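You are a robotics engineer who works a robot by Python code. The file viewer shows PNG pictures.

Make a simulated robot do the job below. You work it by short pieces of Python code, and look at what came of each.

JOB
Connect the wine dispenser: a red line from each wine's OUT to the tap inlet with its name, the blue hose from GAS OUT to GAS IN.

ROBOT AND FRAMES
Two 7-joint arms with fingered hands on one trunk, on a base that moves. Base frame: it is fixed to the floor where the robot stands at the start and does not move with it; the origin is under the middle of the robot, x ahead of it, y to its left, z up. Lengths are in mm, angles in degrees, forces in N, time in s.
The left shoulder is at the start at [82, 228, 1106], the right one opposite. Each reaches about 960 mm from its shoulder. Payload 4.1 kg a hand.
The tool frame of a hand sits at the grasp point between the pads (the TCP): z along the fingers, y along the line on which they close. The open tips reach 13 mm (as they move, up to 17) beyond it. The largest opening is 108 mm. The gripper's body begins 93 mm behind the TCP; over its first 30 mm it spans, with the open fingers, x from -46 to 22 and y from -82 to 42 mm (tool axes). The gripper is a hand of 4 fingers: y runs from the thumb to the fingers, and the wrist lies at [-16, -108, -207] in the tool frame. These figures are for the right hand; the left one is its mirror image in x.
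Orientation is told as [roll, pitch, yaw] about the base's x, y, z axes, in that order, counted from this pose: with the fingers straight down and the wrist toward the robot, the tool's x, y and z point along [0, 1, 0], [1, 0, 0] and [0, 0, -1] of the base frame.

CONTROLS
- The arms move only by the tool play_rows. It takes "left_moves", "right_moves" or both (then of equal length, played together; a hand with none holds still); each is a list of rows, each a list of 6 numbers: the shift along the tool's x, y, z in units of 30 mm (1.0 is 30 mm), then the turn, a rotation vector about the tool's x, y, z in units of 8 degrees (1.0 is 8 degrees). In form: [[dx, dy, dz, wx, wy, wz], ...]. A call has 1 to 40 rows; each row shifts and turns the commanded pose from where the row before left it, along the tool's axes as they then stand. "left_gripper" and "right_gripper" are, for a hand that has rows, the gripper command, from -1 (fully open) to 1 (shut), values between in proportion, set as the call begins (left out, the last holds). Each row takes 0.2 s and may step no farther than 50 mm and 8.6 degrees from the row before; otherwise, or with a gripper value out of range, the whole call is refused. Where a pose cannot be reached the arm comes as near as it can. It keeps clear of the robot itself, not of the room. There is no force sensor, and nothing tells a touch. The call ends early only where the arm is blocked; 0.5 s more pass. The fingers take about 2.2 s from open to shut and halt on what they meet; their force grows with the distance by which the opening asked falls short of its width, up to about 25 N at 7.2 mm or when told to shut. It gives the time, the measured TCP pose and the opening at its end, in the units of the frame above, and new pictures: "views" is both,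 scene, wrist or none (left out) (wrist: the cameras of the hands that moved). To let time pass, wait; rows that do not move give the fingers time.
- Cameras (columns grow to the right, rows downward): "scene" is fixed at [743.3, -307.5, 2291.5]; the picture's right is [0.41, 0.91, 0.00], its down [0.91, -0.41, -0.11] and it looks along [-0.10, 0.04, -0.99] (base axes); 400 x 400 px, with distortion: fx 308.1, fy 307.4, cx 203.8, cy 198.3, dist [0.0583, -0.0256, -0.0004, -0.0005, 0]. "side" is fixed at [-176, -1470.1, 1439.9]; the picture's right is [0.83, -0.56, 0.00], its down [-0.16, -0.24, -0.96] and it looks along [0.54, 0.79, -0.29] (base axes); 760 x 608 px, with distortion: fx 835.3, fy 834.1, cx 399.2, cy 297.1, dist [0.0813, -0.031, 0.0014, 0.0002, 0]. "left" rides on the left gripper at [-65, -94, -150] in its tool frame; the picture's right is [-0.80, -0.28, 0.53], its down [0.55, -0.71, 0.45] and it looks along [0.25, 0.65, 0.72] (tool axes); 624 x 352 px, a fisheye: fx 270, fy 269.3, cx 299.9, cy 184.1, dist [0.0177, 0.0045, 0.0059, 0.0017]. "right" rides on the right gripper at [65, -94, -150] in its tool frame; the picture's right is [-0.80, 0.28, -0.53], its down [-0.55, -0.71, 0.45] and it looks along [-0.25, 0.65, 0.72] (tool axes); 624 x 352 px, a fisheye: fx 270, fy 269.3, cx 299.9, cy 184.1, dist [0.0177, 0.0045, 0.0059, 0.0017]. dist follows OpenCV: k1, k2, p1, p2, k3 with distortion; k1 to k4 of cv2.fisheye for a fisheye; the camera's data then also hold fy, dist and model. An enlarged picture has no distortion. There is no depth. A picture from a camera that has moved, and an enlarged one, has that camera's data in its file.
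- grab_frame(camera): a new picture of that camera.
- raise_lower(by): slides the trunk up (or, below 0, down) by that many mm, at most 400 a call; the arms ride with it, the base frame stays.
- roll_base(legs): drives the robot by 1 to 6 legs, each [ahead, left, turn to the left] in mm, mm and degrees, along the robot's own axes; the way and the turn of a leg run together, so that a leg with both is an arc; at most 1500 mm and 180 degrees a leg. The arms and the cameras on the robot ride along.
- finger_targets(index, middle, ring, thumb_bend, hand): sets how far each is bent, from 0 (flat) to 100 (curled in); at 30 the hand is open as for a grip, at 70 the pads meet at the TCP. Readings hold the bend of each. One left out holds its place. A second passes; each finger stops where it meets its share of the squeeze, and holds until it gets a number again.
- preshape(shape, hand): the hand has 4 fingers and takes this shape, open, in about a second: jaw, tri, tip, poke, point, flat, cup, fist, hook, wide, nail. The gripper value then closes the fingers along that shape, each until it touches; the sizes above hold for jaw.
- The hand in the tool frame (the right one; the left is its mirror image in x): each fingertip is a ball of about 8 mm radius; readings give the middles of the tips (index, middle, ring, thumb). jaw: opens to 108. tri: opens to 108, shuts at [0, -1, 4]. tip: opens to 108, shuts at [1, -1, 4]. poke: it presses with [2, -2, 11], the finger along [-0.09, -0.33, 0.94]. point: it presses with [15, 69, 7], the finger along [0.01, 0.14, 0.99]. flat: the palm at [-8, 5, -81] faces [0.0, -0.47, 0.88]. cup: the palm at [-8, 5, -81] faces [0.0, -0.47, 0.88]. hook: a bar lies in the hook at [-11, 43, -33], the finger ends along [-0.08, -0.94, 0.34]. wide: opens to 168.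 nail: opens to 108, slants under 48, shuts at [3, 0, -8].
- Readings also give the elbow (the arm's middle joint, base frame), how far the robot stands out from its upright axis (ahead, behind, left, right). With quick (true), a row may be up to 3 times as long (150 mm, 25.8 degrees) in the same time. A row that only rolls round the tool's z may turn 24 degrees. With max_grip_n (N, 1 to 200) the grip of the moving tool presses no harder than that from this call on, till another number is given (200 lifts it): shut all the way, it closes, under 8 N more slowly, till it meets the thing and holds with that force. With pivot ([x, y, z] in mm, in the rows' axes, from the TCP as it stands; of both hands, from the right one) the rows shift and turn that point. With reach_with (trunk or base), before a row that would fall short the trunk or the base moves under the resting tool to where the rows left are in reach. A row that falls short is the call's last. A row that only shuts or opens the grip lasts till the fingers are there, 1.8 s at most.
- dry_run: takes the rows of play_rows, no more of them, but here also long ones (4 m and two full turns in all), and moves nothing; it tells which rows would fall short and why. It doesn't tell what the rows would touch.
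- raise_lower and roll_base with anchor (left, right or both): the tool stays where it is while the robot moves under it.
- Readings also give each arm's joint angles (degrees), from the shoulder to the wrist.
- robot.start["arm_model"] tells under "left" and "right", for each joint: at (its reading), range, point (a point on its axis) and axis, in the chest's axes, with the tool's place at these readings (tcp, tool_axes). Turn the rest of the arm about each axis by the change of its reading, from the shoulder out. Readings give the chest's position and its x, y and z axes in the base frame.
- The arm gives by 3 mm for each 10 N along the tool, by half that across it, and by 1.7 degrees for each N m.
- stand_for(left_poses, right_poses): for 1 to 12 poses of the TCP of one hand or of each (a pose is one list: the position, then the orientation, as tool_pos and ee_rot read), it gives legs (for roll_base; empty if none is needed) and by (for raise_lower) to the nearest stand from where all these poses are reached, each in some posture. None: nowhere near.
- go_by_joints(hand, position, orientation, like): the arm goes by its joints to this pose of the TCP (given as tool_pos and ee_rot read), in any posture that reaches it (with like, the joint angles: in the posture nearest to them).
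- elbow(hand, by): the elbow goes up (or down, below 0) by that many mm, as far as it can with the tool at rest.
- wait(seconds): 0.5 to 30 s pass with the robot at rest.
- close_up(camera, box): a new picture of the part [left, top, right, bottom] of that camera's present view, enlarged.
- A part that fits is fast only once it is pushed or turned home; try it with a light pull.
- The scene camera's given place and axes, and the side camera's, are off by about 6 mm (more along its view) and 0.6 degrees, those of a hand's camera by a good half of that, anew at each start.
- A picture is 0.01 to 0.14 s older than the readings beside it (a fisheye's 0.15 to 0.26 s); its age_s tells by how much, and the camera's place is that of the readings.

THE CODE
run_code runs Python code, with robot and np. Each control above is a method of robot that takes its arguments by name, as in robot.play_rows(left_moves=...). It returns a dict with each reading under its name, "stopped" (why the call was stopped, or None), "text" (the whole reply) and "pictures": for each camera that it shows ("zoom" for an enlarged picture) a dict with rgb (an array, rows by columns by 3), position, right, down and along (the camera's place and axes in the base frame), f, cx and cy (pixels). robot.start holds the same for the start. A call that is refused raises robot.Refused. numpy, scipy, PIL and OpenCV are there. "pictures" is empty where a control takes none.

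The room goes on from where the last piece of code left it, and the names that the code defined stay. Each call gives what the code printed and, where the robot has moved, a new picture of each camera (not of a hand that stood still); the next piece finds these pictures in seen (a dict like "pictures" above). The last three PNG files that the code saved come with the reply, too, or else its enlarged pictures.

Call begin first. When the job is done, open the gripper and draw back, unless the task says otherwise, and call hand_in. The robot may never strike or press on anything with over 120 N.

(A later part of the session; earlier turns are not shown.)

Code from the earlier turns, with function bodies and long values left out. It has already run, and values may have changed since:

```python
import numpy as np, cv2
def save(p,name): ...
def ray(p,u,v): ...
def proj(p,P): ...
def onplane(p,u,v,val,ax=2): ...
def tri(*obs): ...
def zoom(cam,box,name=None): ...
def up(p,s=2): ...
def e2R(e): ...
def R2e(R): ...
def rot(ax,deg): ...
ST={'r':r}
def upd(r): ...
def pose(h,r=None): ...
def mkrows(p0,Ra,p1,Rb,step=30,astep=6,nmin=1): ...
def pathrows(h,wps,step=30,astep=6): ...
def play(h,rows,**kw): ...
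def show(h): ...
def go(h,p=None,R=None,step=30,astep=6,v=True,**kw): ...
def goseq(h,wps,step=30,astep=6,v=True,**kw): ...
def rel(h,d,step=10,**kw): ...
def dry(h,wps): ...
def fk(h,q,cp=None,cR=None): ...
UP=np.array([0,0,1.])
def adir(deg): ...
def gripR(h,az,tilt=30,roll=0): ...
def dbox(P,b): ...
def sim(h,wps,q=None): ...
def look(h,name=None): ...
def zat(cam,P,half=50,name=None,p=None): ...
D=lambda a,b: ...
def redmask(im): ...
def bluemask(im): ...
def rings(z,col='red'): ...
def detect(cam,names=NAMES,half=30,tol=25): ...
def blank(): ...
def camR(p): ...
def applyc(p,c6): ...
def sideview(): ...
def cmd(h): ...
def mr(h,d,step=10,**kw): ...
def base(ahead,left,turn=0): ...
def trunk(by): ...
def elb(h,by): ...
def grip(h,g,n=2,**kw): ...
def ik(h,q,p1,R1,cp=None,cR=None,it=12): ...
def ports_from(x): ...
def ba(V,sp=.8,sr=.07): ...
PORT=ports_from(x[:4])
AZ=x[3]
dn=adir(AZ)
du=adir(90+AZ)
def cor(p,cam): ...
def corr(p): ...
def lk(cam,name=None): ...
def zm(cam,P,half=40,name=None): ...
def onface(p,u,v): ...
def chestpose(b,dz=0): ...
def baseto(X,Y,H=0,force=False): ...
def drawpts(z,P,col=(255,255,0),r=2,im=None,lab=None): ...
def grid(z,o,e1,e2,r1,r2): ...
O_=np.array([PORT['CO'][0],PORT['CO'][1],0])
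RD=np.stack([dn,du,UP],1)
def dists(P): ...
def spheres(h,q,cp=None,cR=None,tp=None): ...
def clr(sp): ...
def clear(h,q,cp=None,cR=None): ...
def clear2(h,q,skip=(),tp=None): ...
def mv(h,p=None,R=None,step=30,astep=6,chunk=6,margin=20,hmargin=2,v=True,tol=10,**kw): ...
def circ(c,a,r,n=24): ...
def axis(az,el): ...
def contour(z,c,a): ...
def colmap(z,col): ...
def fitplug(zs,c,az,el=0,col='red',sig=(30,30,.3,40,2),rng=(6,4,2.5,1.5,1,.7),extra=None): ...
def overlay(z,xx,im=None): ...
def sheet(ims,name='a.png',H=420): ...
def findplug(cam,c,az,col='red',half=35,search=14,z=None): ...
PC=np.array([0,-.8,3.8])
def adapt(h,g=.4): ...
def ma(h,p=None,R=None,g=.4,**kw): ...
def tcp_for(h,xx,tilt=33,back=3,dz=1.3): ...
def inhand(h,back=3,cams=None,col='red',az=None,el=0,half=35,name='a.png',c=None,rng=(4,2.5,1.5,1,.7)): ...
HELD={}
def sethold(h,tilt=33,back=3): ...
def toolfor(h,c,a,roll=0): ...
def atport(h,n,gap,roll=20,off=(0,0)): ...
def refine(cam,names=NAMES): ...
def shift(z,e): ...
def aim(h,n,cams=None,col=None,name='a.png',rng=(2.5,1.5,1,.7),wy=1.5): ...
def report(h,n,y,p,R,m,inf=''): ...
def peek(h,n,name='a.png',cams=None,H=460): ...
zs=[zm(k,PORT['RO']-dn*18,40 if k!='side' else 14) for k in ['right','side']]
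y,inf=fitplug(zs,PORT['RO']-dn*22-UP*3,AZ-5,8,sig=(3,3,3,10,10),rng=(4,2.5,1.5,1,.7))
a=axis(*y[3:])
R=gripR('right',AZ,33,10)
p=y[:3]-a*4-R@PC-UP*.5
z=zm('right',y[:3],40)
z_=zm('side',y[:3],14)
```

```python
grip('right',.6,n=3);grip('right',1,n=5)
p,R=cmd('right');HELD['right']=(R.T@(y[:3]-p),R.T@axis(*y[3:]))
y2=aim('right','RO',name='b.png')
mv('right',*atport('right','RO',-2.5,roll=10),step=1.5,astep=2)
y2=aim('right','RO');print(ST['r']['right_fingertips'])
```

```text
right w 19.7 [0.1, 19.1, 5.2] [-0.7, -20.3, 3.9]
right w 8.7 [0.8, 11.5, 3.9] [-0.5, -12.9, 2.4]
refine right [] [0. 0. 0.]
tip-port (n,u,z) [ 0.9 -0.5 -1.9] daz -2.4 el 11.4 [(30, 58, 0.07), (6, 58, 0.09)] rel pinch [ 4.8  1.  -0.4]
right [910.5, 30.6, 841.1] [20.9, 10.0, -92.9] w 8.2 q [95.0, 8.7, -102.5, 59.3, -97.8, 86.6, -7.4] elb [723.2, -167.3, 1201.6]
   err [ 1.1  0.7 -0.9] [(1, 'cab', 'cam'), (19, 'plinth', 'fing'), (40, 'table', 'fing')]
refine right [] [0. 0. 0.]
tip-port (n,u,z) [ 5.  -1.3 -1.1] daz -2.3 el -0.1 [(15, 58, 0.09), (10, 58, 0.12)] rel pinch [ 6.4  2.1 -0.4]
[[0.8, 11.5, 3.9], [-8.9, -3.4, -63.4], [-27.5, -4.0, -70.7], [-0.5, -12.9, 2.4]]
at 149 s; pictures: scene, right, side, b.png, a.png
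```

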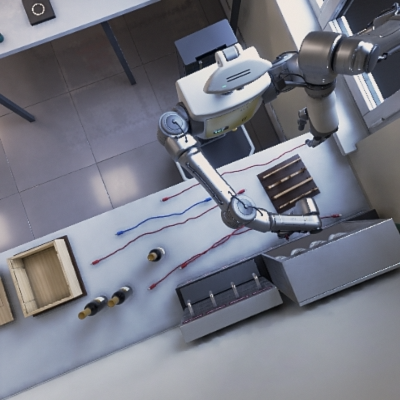

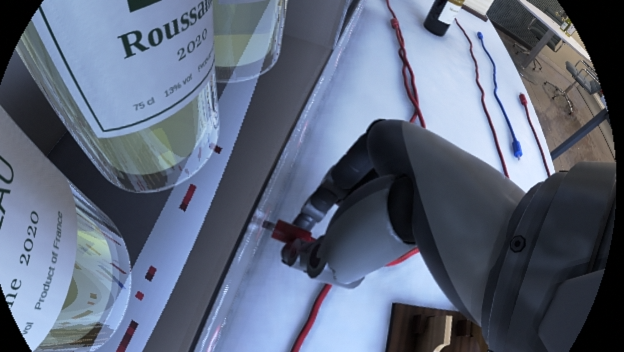

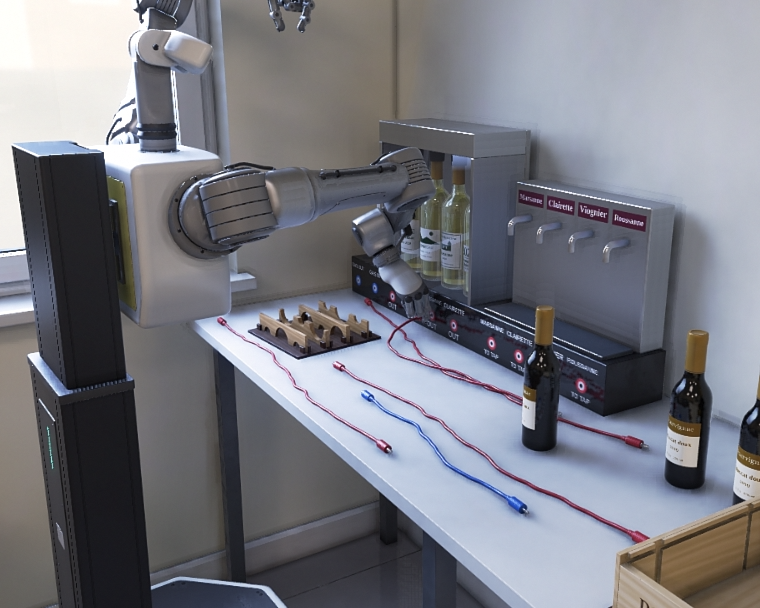

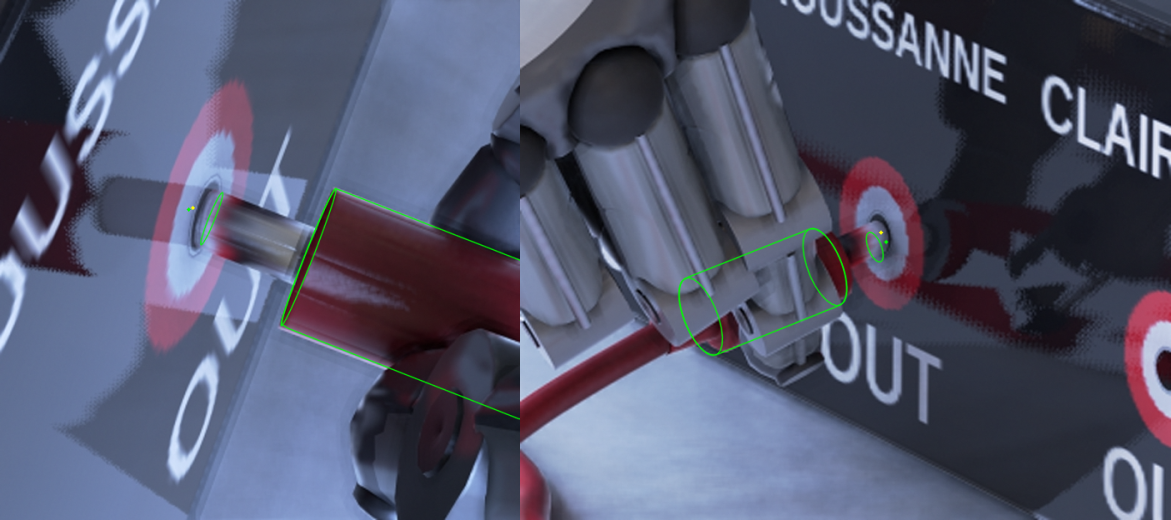

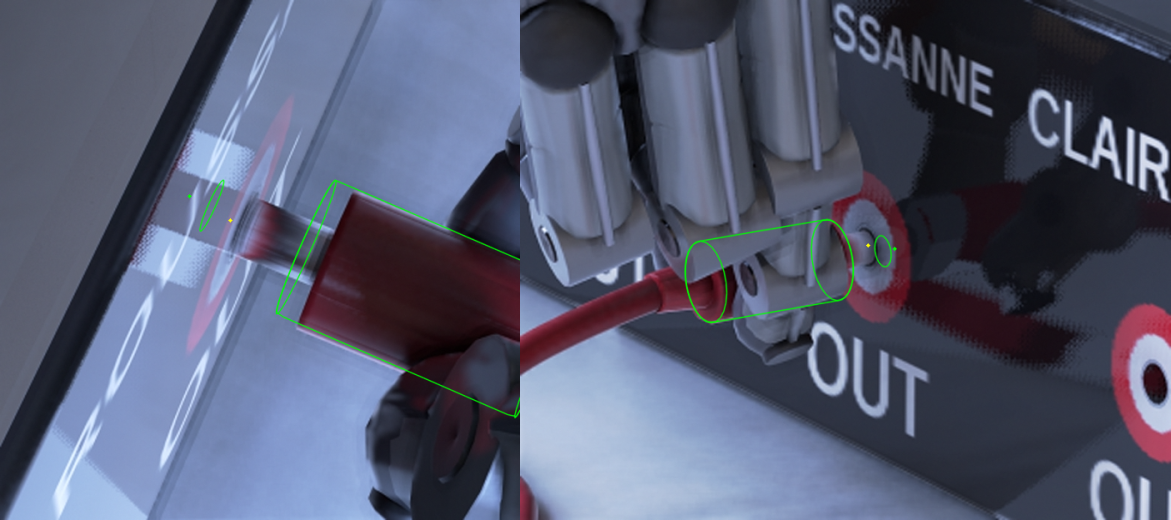

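```python
def pivot(h,deg,**kw):
    p,R=cmd(h);s=1 if h=='right' else -1
    R2=R@rot([0,1,0],-deg*s);return mv(h,p+R@PC-R2@PC,R2,astep=2.5,**kw)
grip('right',1,n=4,max_grip_n=3)
pivot('right',14,hmargin=-2)
peek('right','RO','b.png')
grip('right',1,n=4,max_grip_n=200)
peek('right','RO')
```

```text
right w 9.8 [1.4, 13.1, 5.3] [0.1, -14.0, 2.8]
right [910.6, 32.5, 841.2] [21.1, 10.0, -92.9] w 9.8 q [95.1, 8.7, -102.5, 59.4, -97.9, 86.5, -7.3] elb [718.8, -166.0, 1203.7]
Traceback (most recent call last):
  File "code33", line 6, in <module>
    pivot('right',14,hmargin=-2)
    ~~~~~^^^^^^^^^^^^^^^^^^^^^^^
  File "code33", line 4, in pivot
    R2=R@rot([0,1,0],-deg*s);return mv(h,p+R@PC-R2@PC,R2,astep=2.5,**kw)
                                    ~~^^^^^^^^^^^^^^^^^^^^^^^^^^^^^^^^^^
  File "code23", line 36, in mv
    show(h);raise RuntimeError(f'guard: row {k}/{n} {ca} {ch} err {e:.3f} q {q.round(0)}')
            ^^^^^^^^^^^^^^^^^^^^^^^^^^^^^^^^^^^^^^^^^^^^^^^^^^^^^^^^^^^^^^^^^^^^^^^^^^^^^^
RuntimeError: guard: row 1/6 (51, 'cab', 'wrist') (-5, 'cab', 'cam') err 0.001 q [  95.    9. -102.   58.  -97.   87.  -11.]
at 151 s; pictures: scene, side
```

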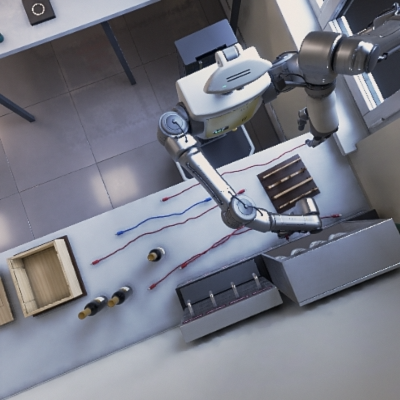

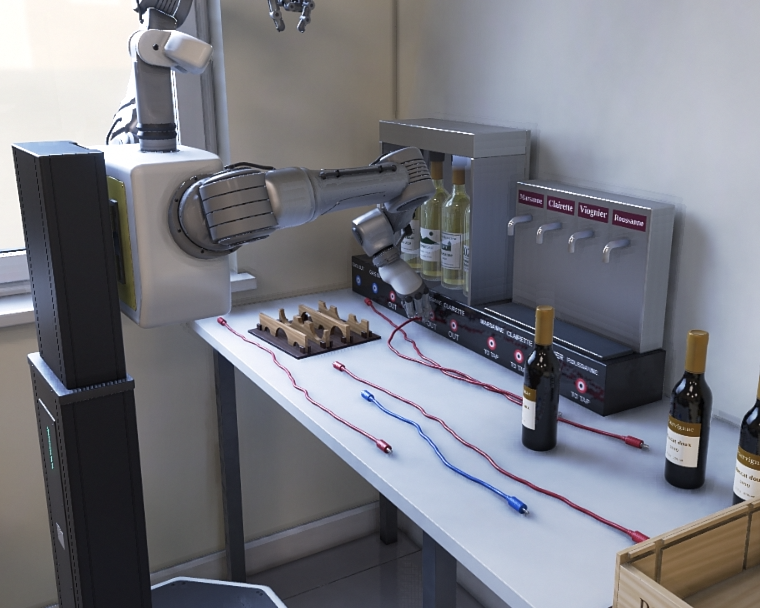

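```python
def pivot(h,deg,**kw):
    p,R=cmd(h);s=1 if h=='right' else -1
    R2=R@rot([0,1,0],deg*s);return mv(h,p+R@PC-R2@PC,R2,astep=2.5,**kw)
pivot('right',14,hmargin=-2)
peek('right','RO','b.png')
grip('right',1,n=4,max_grip_n=200)
peek('right','RO')
```

```text
right [908.3, 31.2, 840.8] [35.0, 10.4, -93.0] w 11.1 q [96.9, 6.9, -106.4, 66.3, -105.6, 85.6, 10.7] elb [717.4, -153.6, 1206.4]
   err [-1.4  0.5  0.1] [(25, 'plinth', 'fing'), (27, 'cab', 'fing'), (39, 'table', 'ring')]
right w 9.1 [1.7, 10.6, 4.0] [-0.4, -12.5, 3.8]
at 154 s; pictures: scene, right, side, b.png, a.png
```

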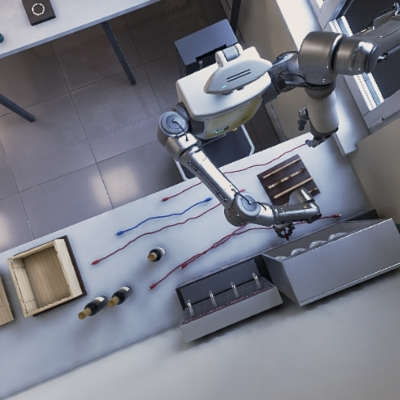

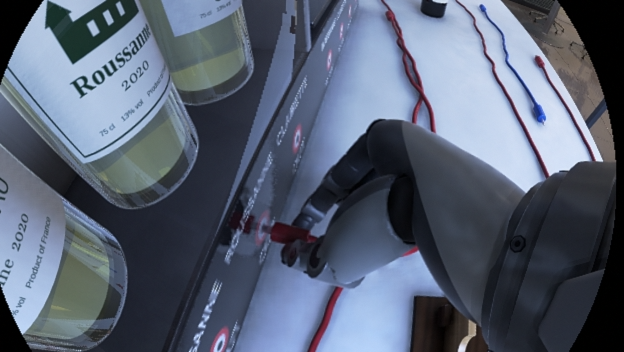

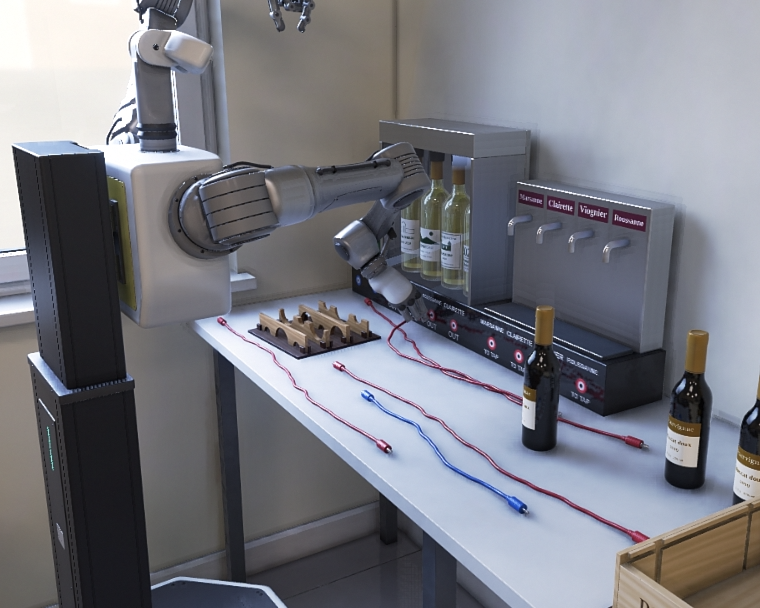

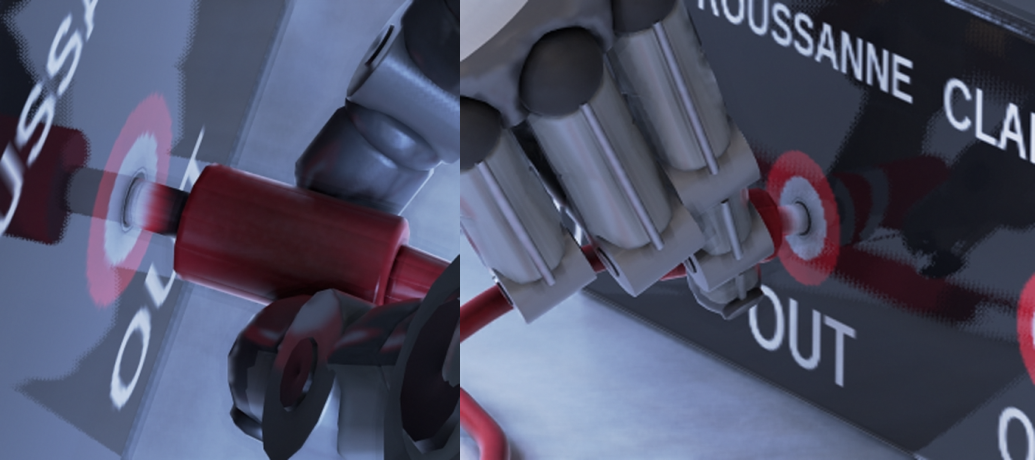

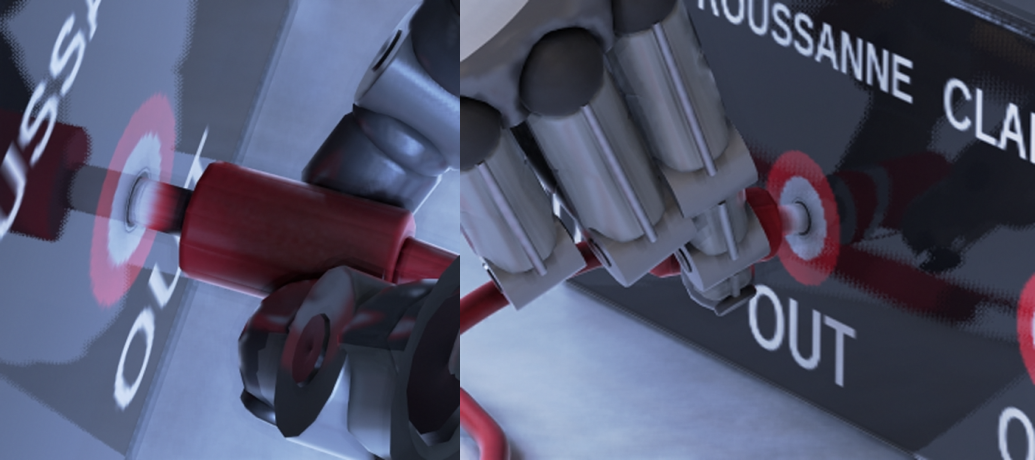

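```python
ims=[]
for i in range(3):
    mr('right',dn*4,step=2,v=False);r=ST['r'];print((pose('right')[0]-cmd('right')[0])@RD,r['right_grip_width'],r['right_fingertips'][0],r['right_fingertips'][3])
    ims.append(np.vstack([cv2.resize(zm('right',PORT['RO']-dn*14,38)['rgb'],(400,400)),cv2.resize(zm('side',PORT['RO']-dn*14,13)['rgb'],(400,320))]))
sheet(ims,H=720)
```

```text
[-3.9  0.4 -0.7] 9.1 [1.7, 10.6, 4.0] [-0.4, -12.5, 3.8]
[-4.7  0.3  0.2] 9.1 [1.7, 10.6, 4.0] [-0.4, -12.5, 3.8]
[-6.5  0.6  1. ] 9.2 [1.7, 10.6, 4.0] [-0.6, -13.1, 1.8]
at 156 s; pictures: scene, right, side, a.png
```

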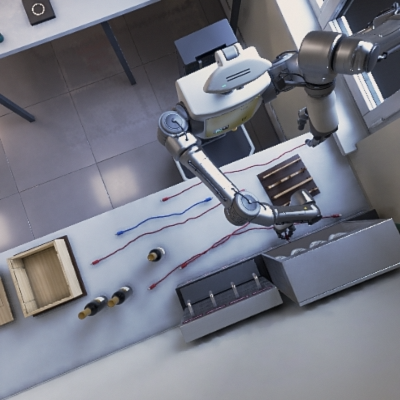

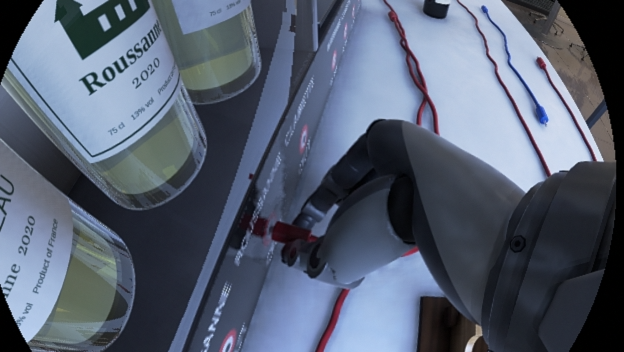

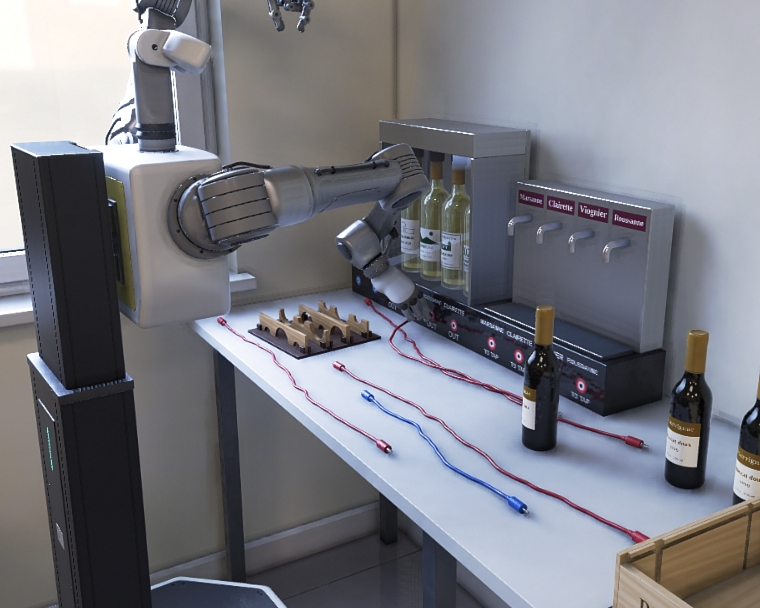

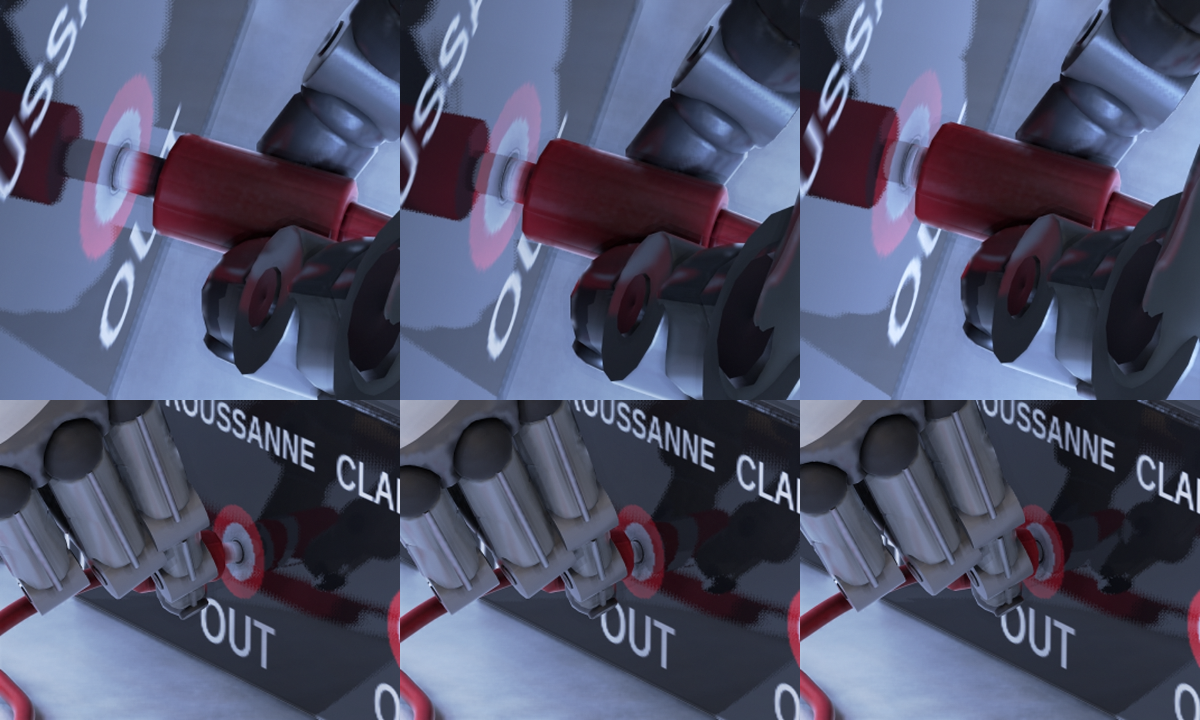

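```python
def push(h,n,steps,cam2='side',name='a.png'):
    ims=[]
    for s in steps:
        mr(h,dn*s,step=2,v=False,tol=14);r=ST['r'];print('lag',(pose(h)[0]-cmd(h)[0])@RD,'n %.1f'%((pose(h)[0]-PORT[n])@dn),r[h+'_grip_width'],r[h+'_fingertips'][0],r[h+'_fingertips'][3])
        ims.append(np.vstack([cv2.resize(zm(h,PORT[n]-dn*12,32)['rgb'],(360,360),interpolation=cv2.INTER_AREA),cv2.resize(zm(cam2,PORT[n]-dn*12,11 if cam2=='side' else 30)['rgb'],(360,288),interpolation=cv2.INTER_AREA)]))
    sheet(ims,name,H=648)
push('right','RO',[3,3])
```

```text
lag [-5.9  1.5  0.1] n -20.3 9.2 [1.7, 10.6, 4.0] [-0.6, -13.1, 1.8]
lag [-7.9  1.8 -0.1] n -19.3 8.7 [1.7, 10.6, 4.0] [-0.2, -12.2, 1.4]
at 158 s; pictures: scene, right, side, a.png
```

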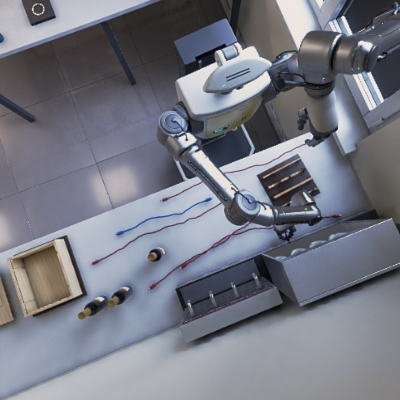

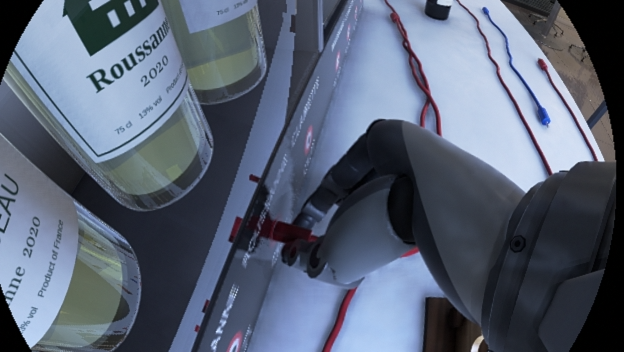

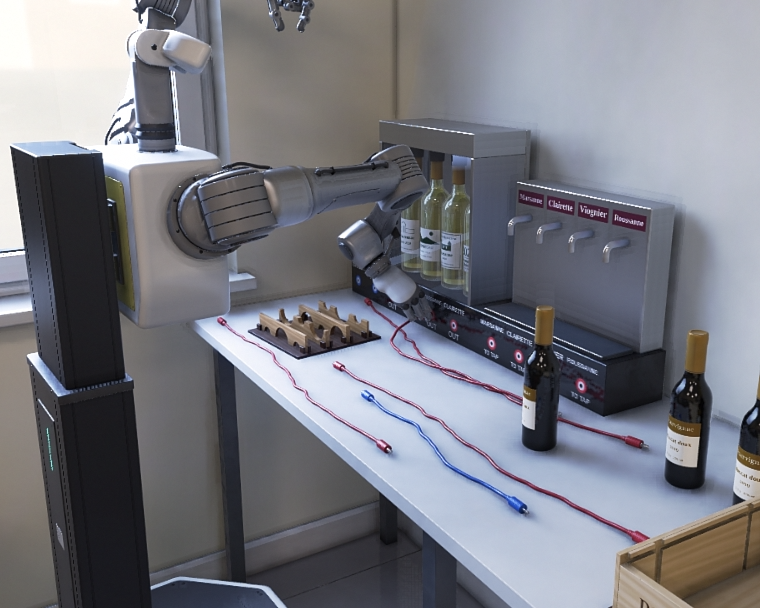

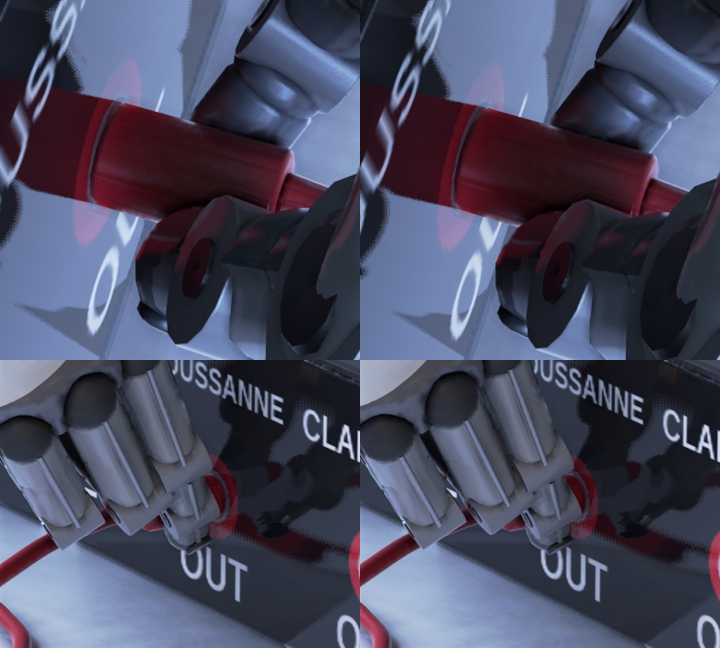

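```python
push('right','RO',[-7,-3.5])
```

```text
lag [-3.   1.3 -0.7] n -21.5 8.6 [1.7, 10.6, 4.0] [-0.2, -12.2, 1.4]
lag [ 0.8  0.  -0.8] n -21.1 8.3 [1.7, 10.6, 4.0] [-0.2, -13.2, 3.5]
at 160 s; pictures: scene, side, a.png
```

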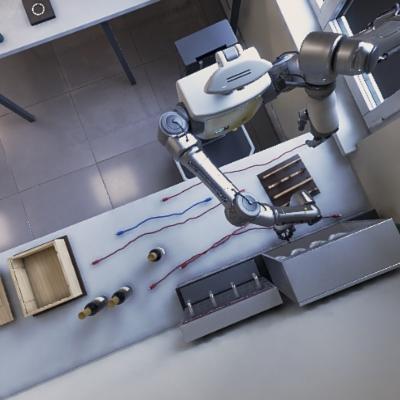

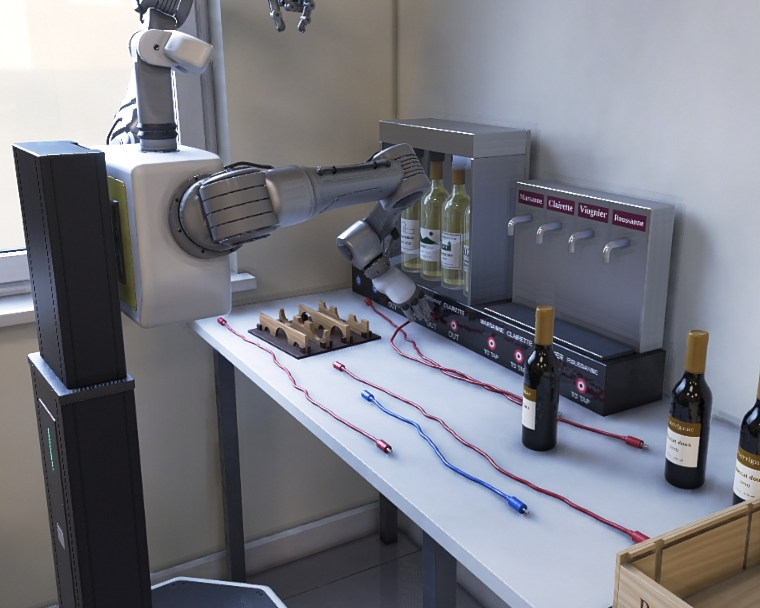

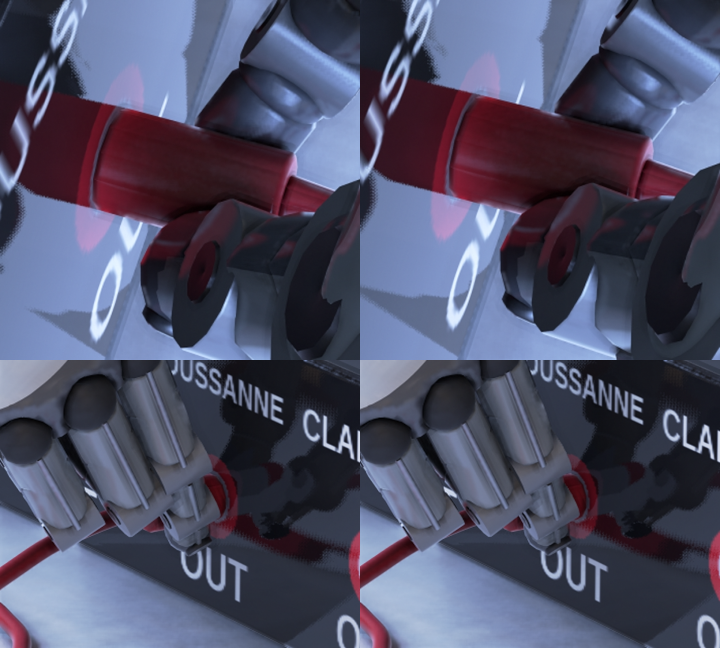

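```python
def release(h,g=.45):
    grip(h,g,n=4);p,R=cmd(h);mv(h,p+UP*22-dn*10,None,step=6,v=False);ma(h,p+UP*70-dn*45,None,step=15,g=.8)
mr('right',dn*4,step=2,v=False);mr('right',-dn*1.5,v=False)
release('right')
zA=zm('side',PORT['RO']-dn*15,16)
ma('right',[835,200,915],gripR('right',70,33),step=25)
x3,z=findplug('right',[929,294],73)
sheet([zA['rgb'],overlay(z,x3)])
```

```text
right w 32.2 [0.4, 23.3, 4.2] [-1.0, -22.8, 2.4]
right [872.9, 33.8, 912.0] [35.1, 10.1, -92.8] w 32.2 q [103.9, 11.2, -102.9, 77.3, -101.4, 91.0, 14.6] elb [712.2, -164.2, 1262.1]
   err [-1.8  1.1  1.3] [(62, 'cab', 'fing'), (63, 'plinth', 'fing'), (81, 'slats', 'ring')]
right [836.4, 200.2, 914.8] [32.8, 0.0, -20.2] w 32.2 q [111.4, 8.0, -105.5, 87.6, -125.3, 57.8, -24.2] elb [694.7, -130.2, 1302.3]
   err [ 1.4  0.2 -0.2] [(72, 'slats', 'fing'), (78, 'cab', 'fing'), (84, 'plinth', 'fing')]
plug [928.4 293.9 807.5  73.3  -0. ] [(54, 58, 0.09)] 0.92
at 171 s; pictures: scene, right, side, a.png
```

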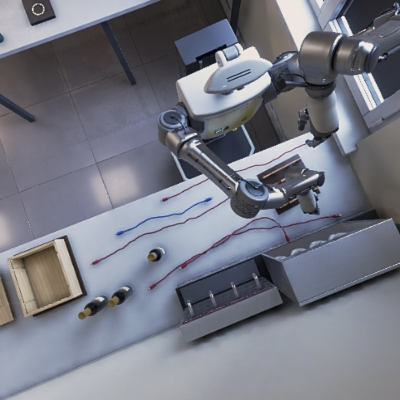

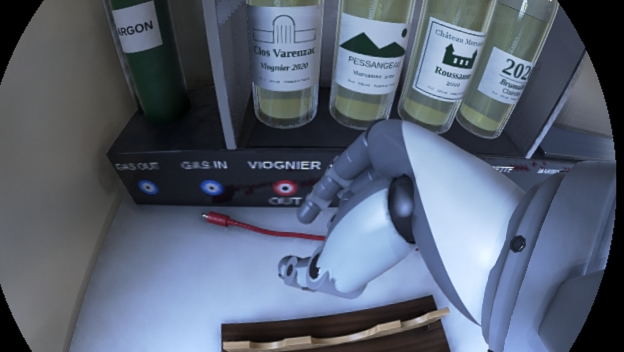

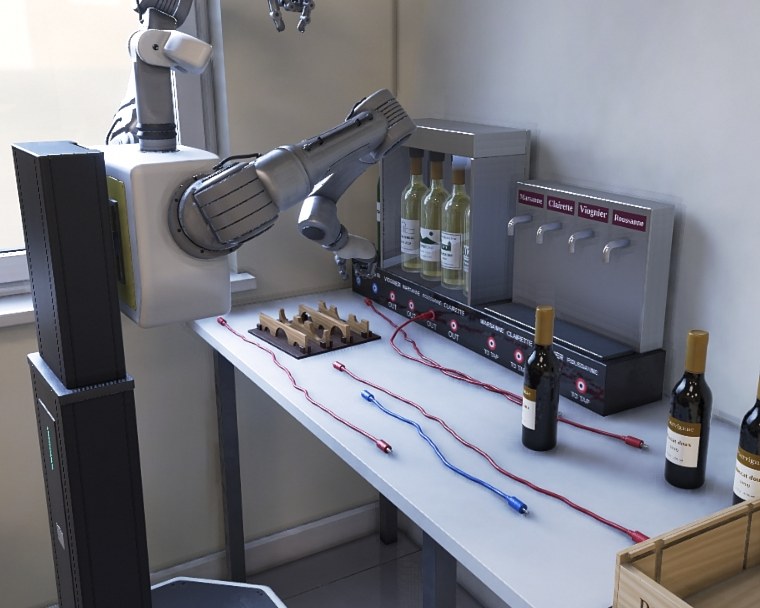

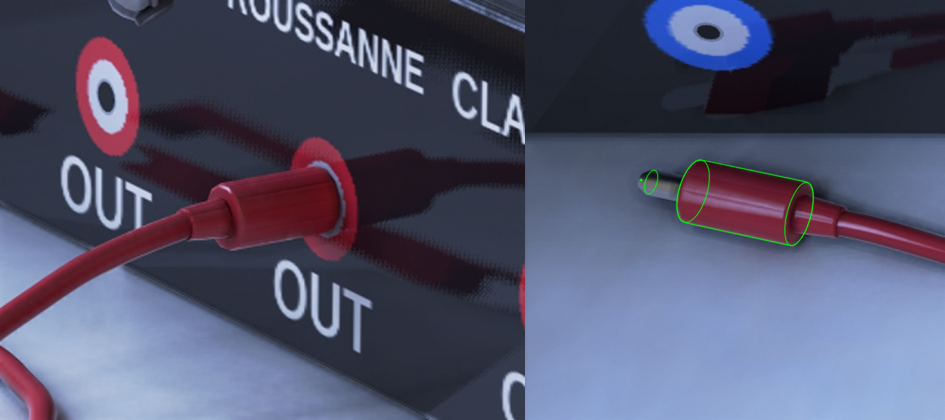

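```python
zc=zm('right',[915,250,803],45)
def cordpts(z,col='red',zh=803.5):
    m=(colmap(z,col)>.5).astype(np.uint8);dt=cv2.distanceTransform(m,cv2.DIST_L2,5);mx=(dt>=cv2.dilate(dt,np.ones((3,3))))&(dt>2.5)
    v,u=np.nonzero(mx);return np.array([onplane(z,a,b,zh) for a,b in zip(u,v)])
C=cordpts(zc);Cd=(C-O_)@RD
for uu in range(280,345,10): k=(abs(Cd[:,1]-uu)<4)&(Cd[:,0]<-10);print(uu,Cd[k,0].mean().round(1) if k.any() else None,end='; ')
print()
def park(h):
    if h=='right':
        ma('right',[740,cmd(h)[0][1]-60,max(1080,cmd(h)[0][2])],gripR('right',60,30),v=False);b=ST['r']['robot x, y, heading'];ma('right',[b[0]+400,b[1]-420,1250],gripR('right',70,25))
    else:
        ma('left',[740,cmd(h)[0][1],max(1150,cmd(h)[0][2])],gripR('left',-40,25),v=False);b=ST['r']['robot x, y, heading'];ma('left',[b[0]+380,b[1]+60,1450],gripR('left',-70,10))
park('right')
def D(n,u,z): return O_+dn*n+du*u+UP*z
sim('left',[([700,150,1250],gripR('left',-30,25)),([800,240,1000],gripR('left',0,33)),(D(-40,325,870),gripR('left',0,33)),(D(-17,325,814),gripR('left',0,33)),(D(-90,325,814),gripR('left',0,33))])
```

```text
280 -41.9; 290 -40.3; 300 -38.0; 310 -34.9; 320 -31.6; 330 -28.8; 340 -26.4; 
right [656.9, -446.2, 1249.4] [25.4, 0.4, -20.1] w 32.1 q [136.2, 127.6, -99.5, 116.6, -75.3, 80.1, -132.8] elb [269.7, -631.7, 1245.3]
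   err [ 2.  -2.5 -0.6] [(226, 'bottle', 'ring'), (271, 'tower', 'fing'), (335, 'b2', 'ring')]
[ 700.  150. 1250.] q [142.  72. -98. 126. -83.  95. -38.] err 0.000 end [(-27, 'wall', 'elbow'), (225, 'cab', 'fing'), (262, 'gas', 'fing')] worst (-27, 'wall', 'elbow')
[ 800.  240. 1000.] q [ 113.   57. -116.  123. -111.   91.    9.] err 0.000 end [(9, 'wall', 'elbow'), (144, 'cab', 'fing'), (155, 'slats', 'fing')] worst (-25, 'wall', 'elbow')
[912.1 265.4 870. ] q [  97.   48. -119.   98. -121.   78.    2.] err 0.000 end [(30, 'wall', 'elbow'), (32, 'plinth', 'fing'), (34, 'cab', 'fing')] worst (12, 'wall', 'elbow')
[935.1 264.1 814. ] q [  91.   43. -119.   89. -124.   74.    2.] err 0.000 end [(9, 'plinth', 'fing'), (11, 'cab', 'fing'), (17, 'table', 'fing')] worst (9, 'plinth', 'fing')
[862.2 268.1 814. ] q [  92.   45. -121.  104. -127.   80.   13.] err 0.000 end [(12, 'slats', 'palm'), (13, 'rbase', 'ring'), (17, 'table', 'fing')] worst (12, 'slats', 'palm')
at 181 s; pictures: scene, right, left, side, 451_zoom.png
```

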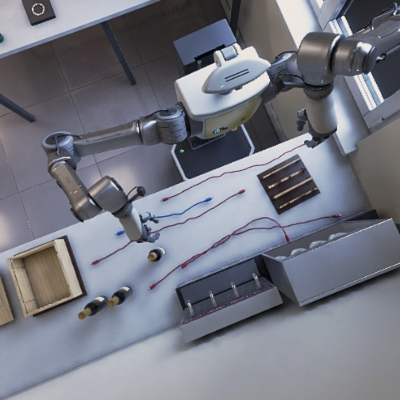

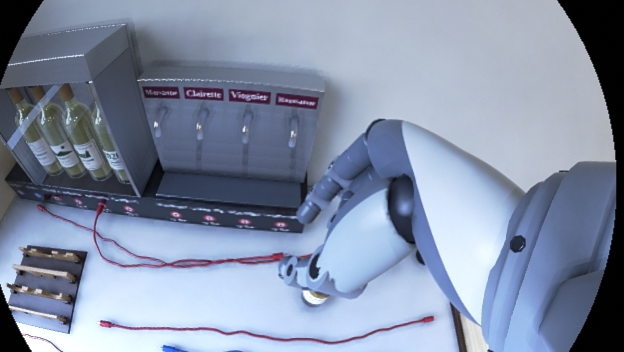

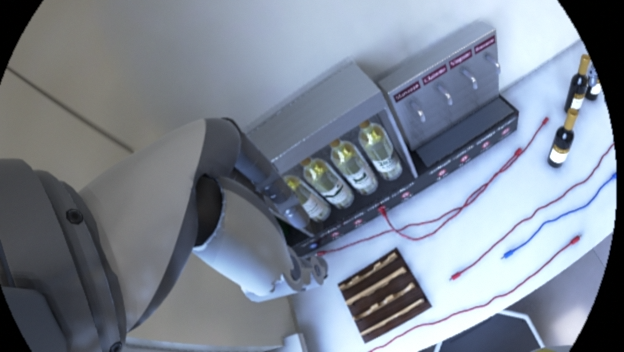

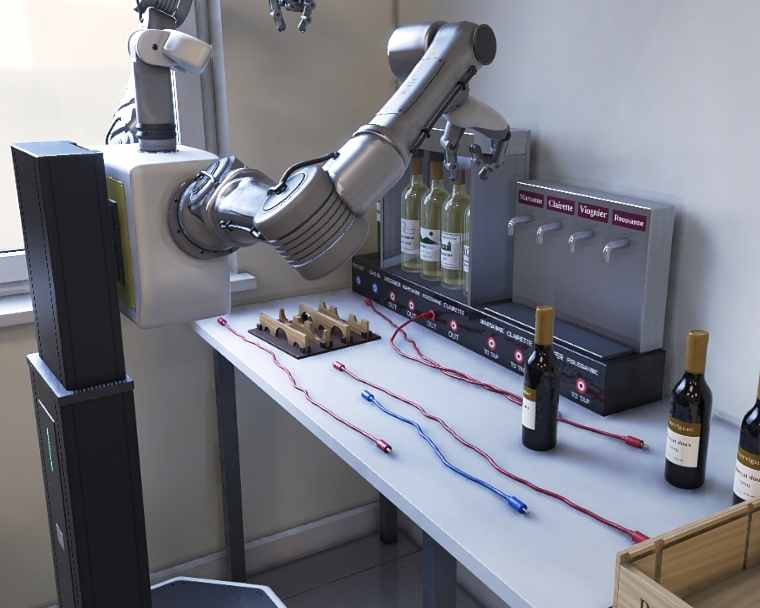

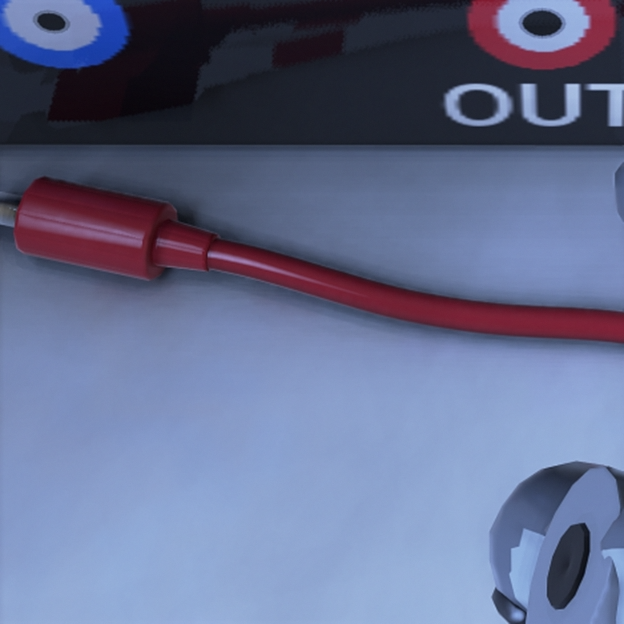

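```python
baseto(250,-140)
grip('left',.93,n=4)
ma('left',[700,100,1250],gripR('left',-30,25),g=.6);ma('left',[800,220,1000],gripR('left',AZ,33),g=.5)
R=gripR('left',AZ,33)
ma('left',D(-35,308,880)-R@PC,R,step=20);ma('left',D(-18,308,840)-R@PC,R,step=10)
e=refine('left')
z=zm('left',D(-25,308,805),45);z_=zm('side',D(-25,308,815),16);sheet([z['rgb'],z_['rgb']])
```

```text
way (40, 'wall', 'elbow', 'left')
base [248.4, -143.4, -0.6] [449.0, 289.0, 457.0, 677.0]
left w 5.3 [-1.4, 10.3, 3.6] [-1.1, -9.6, 2.7]
left [699.9, 99.2, 1249.3] [-24.7, -0.2, 59.8] w 5.3 q [139.2, 84.9, -96.6, 128.1, -86.8, 97.5, -48.2] elb [452.4, 375.8, 1438.6]
   err [-0.1 -0.8 -0.7] [(29, 'wall', 'elbow'), (225, 'cab', 'fing'), (287, 'gas', 'fing')]
left [800.9, 219.8, 1004.3] [-32.9, 0.1, 86.9] w 5.3 q [108.0, 77.3, -113.0, 126.8, -122.0, 87.9, -8.0] elb [553.7, 375.4, 1351.1]
   err [ 0.9 -0.2  4.3] [(23, 'wall', 'elbow'), (144, 'cab', 'fing'), (159, 'slats', 'fing')]
left [913.7, 248.8, 880.6] [-33.1, 0.2, 86.9] w 5.3 q [92.1, 64.4, -113.7, 100.9, -130.7, 73.0, -9.6] elb [625.9, 339.7, 1275.4]
   err [-0.4 -0.2 -2.6] [(31, 'plinth', 'fing'), (33, 'cab', 'fing'), (46, 'gas', 'fing')]
left [932.4, 247.4, 840.3] [-33.1, 0.2, 87.0] w 5.3 q [88.5, 59.6, -114.4, 94.4, -131.9, 69.9, -8.2] elb [646.2, 321.9, 1248.5]
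   err [ 1.3 -0.7 -2.9] [(12, 'plinth', 'fing'), (14, 'cab', 'fing'), (27, 'gas', 'fing')]
refine left [] [0. 0. 0.]
at 196 s; pictures: scene, right, left, side, a.png
```

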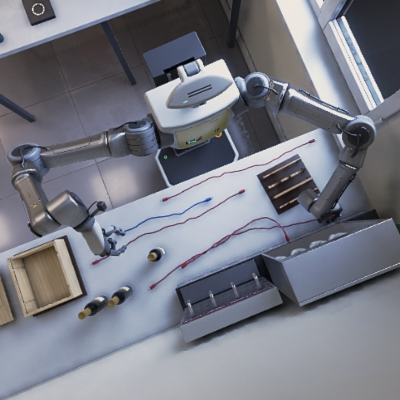

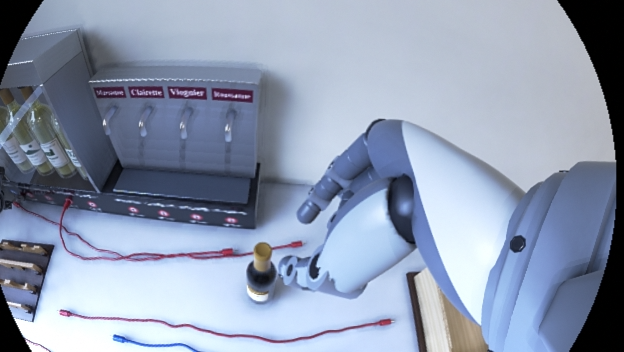

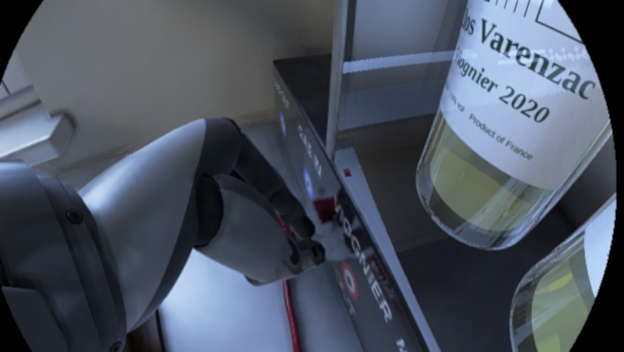

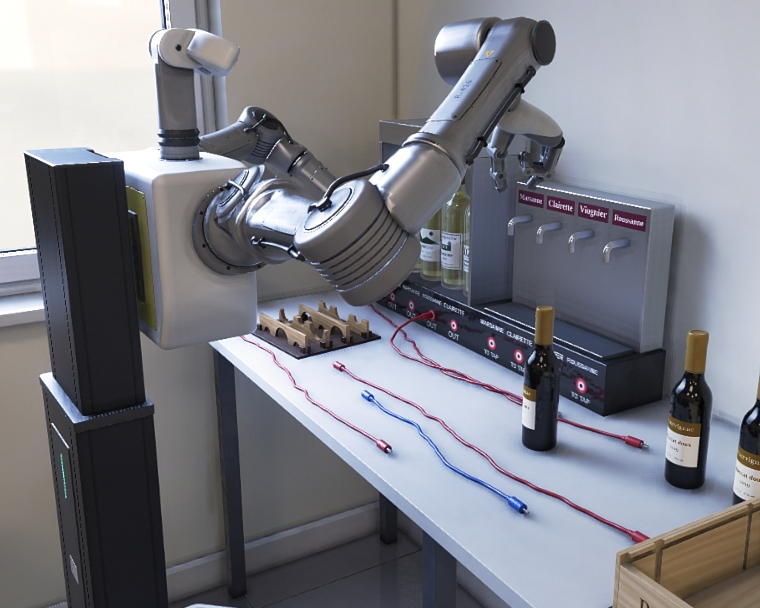

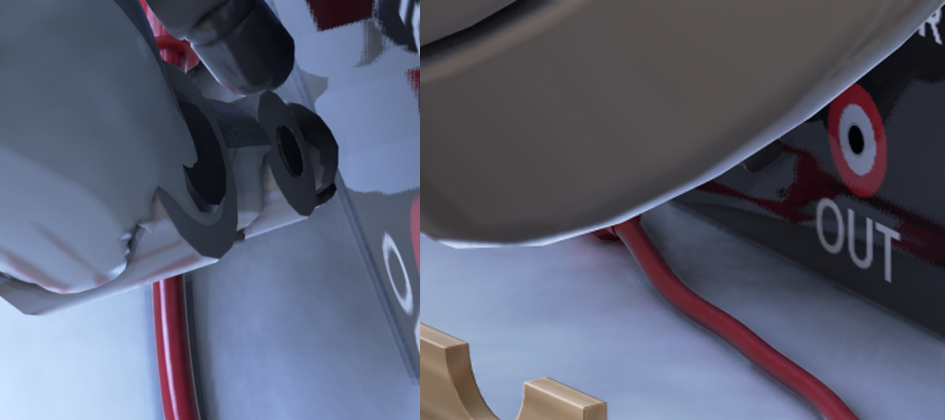

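```python
mv('left',D(-18,308,810.5)-R@PC,R,step=6)
mv('left',D(-85,308,810.5)-R@PC,R,step=5,chunk=20)
z=zm('left',D(-60,340,805),60)
mr('left',dn*6+UP*10,v=False);ma('left',D(-70,290,900),R)
b=ST['r']['robot x, y, heading'];ma('right',[b[0]+430,b[1]-330,1420],gripR('right',50,20))
z2_=zm('left',D(-60,340,805),60);z_=zm('side',D(-60,330,815),20);sheet([z['rgb'],z2_['rgb'],z_['rgb']])
```

```text
left [932.0, 250.1, 813.3] [-33.1, 0.2, 87.0] w 5.3 q [85.5, 57.9, -114.4, 92.3, -133.9, 68.8, -6.5] elb [651.6, 316.5, 1229.2]
   err [ 0.9  2.  -0.4] [(13, 'plinth', 'fing'), (15, 'cab', 'fing'), (16, 'table', 'fing')]
left [865.5, 252.8, 814.4] [-33.1, 0.2, 86.9] w 5.3 q [85.3, 62.9, -115.7, 105.9, -138.7, 74.6, 0.8] elb [630.8, 343.0, 1237.2]
   err [1.3 1.  0.7] [(12, 'slats', 'palm'), (13, 'rbase', 'ring'), (17, 'table', 'fing')]
left [881.0, 233.2, 898.2] [-33.1, 0.2, 86.9] w 5.3 q [94.2, 66.2, -113.6, 108.9, -130.6, 77.9, -6.1] elb [615.3, 340.2, 1286.7]
   err [ 0.8  1.1 -1.8] [(50, 'wall', 'elbow'), (64, 'plinth', 'fing'), (65, 'cab', 'fing')]
right [676.9, -474.1, 1420.5] [19.9, 0.0, -40.1] w 32.1 q [145.2, 95.1, -87.0, 100.9, -80.2, 105.9, -101.1] elb [390.0, -695.9, 1416.4]
   err [-1.5 -0.9  0.5] [(351, 'tower', 'fing'), (370, 'table', 'upper'), (377, 'bottle', 'upper')]
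at 206 s; pictures: scene, right, left, side, a.png
```

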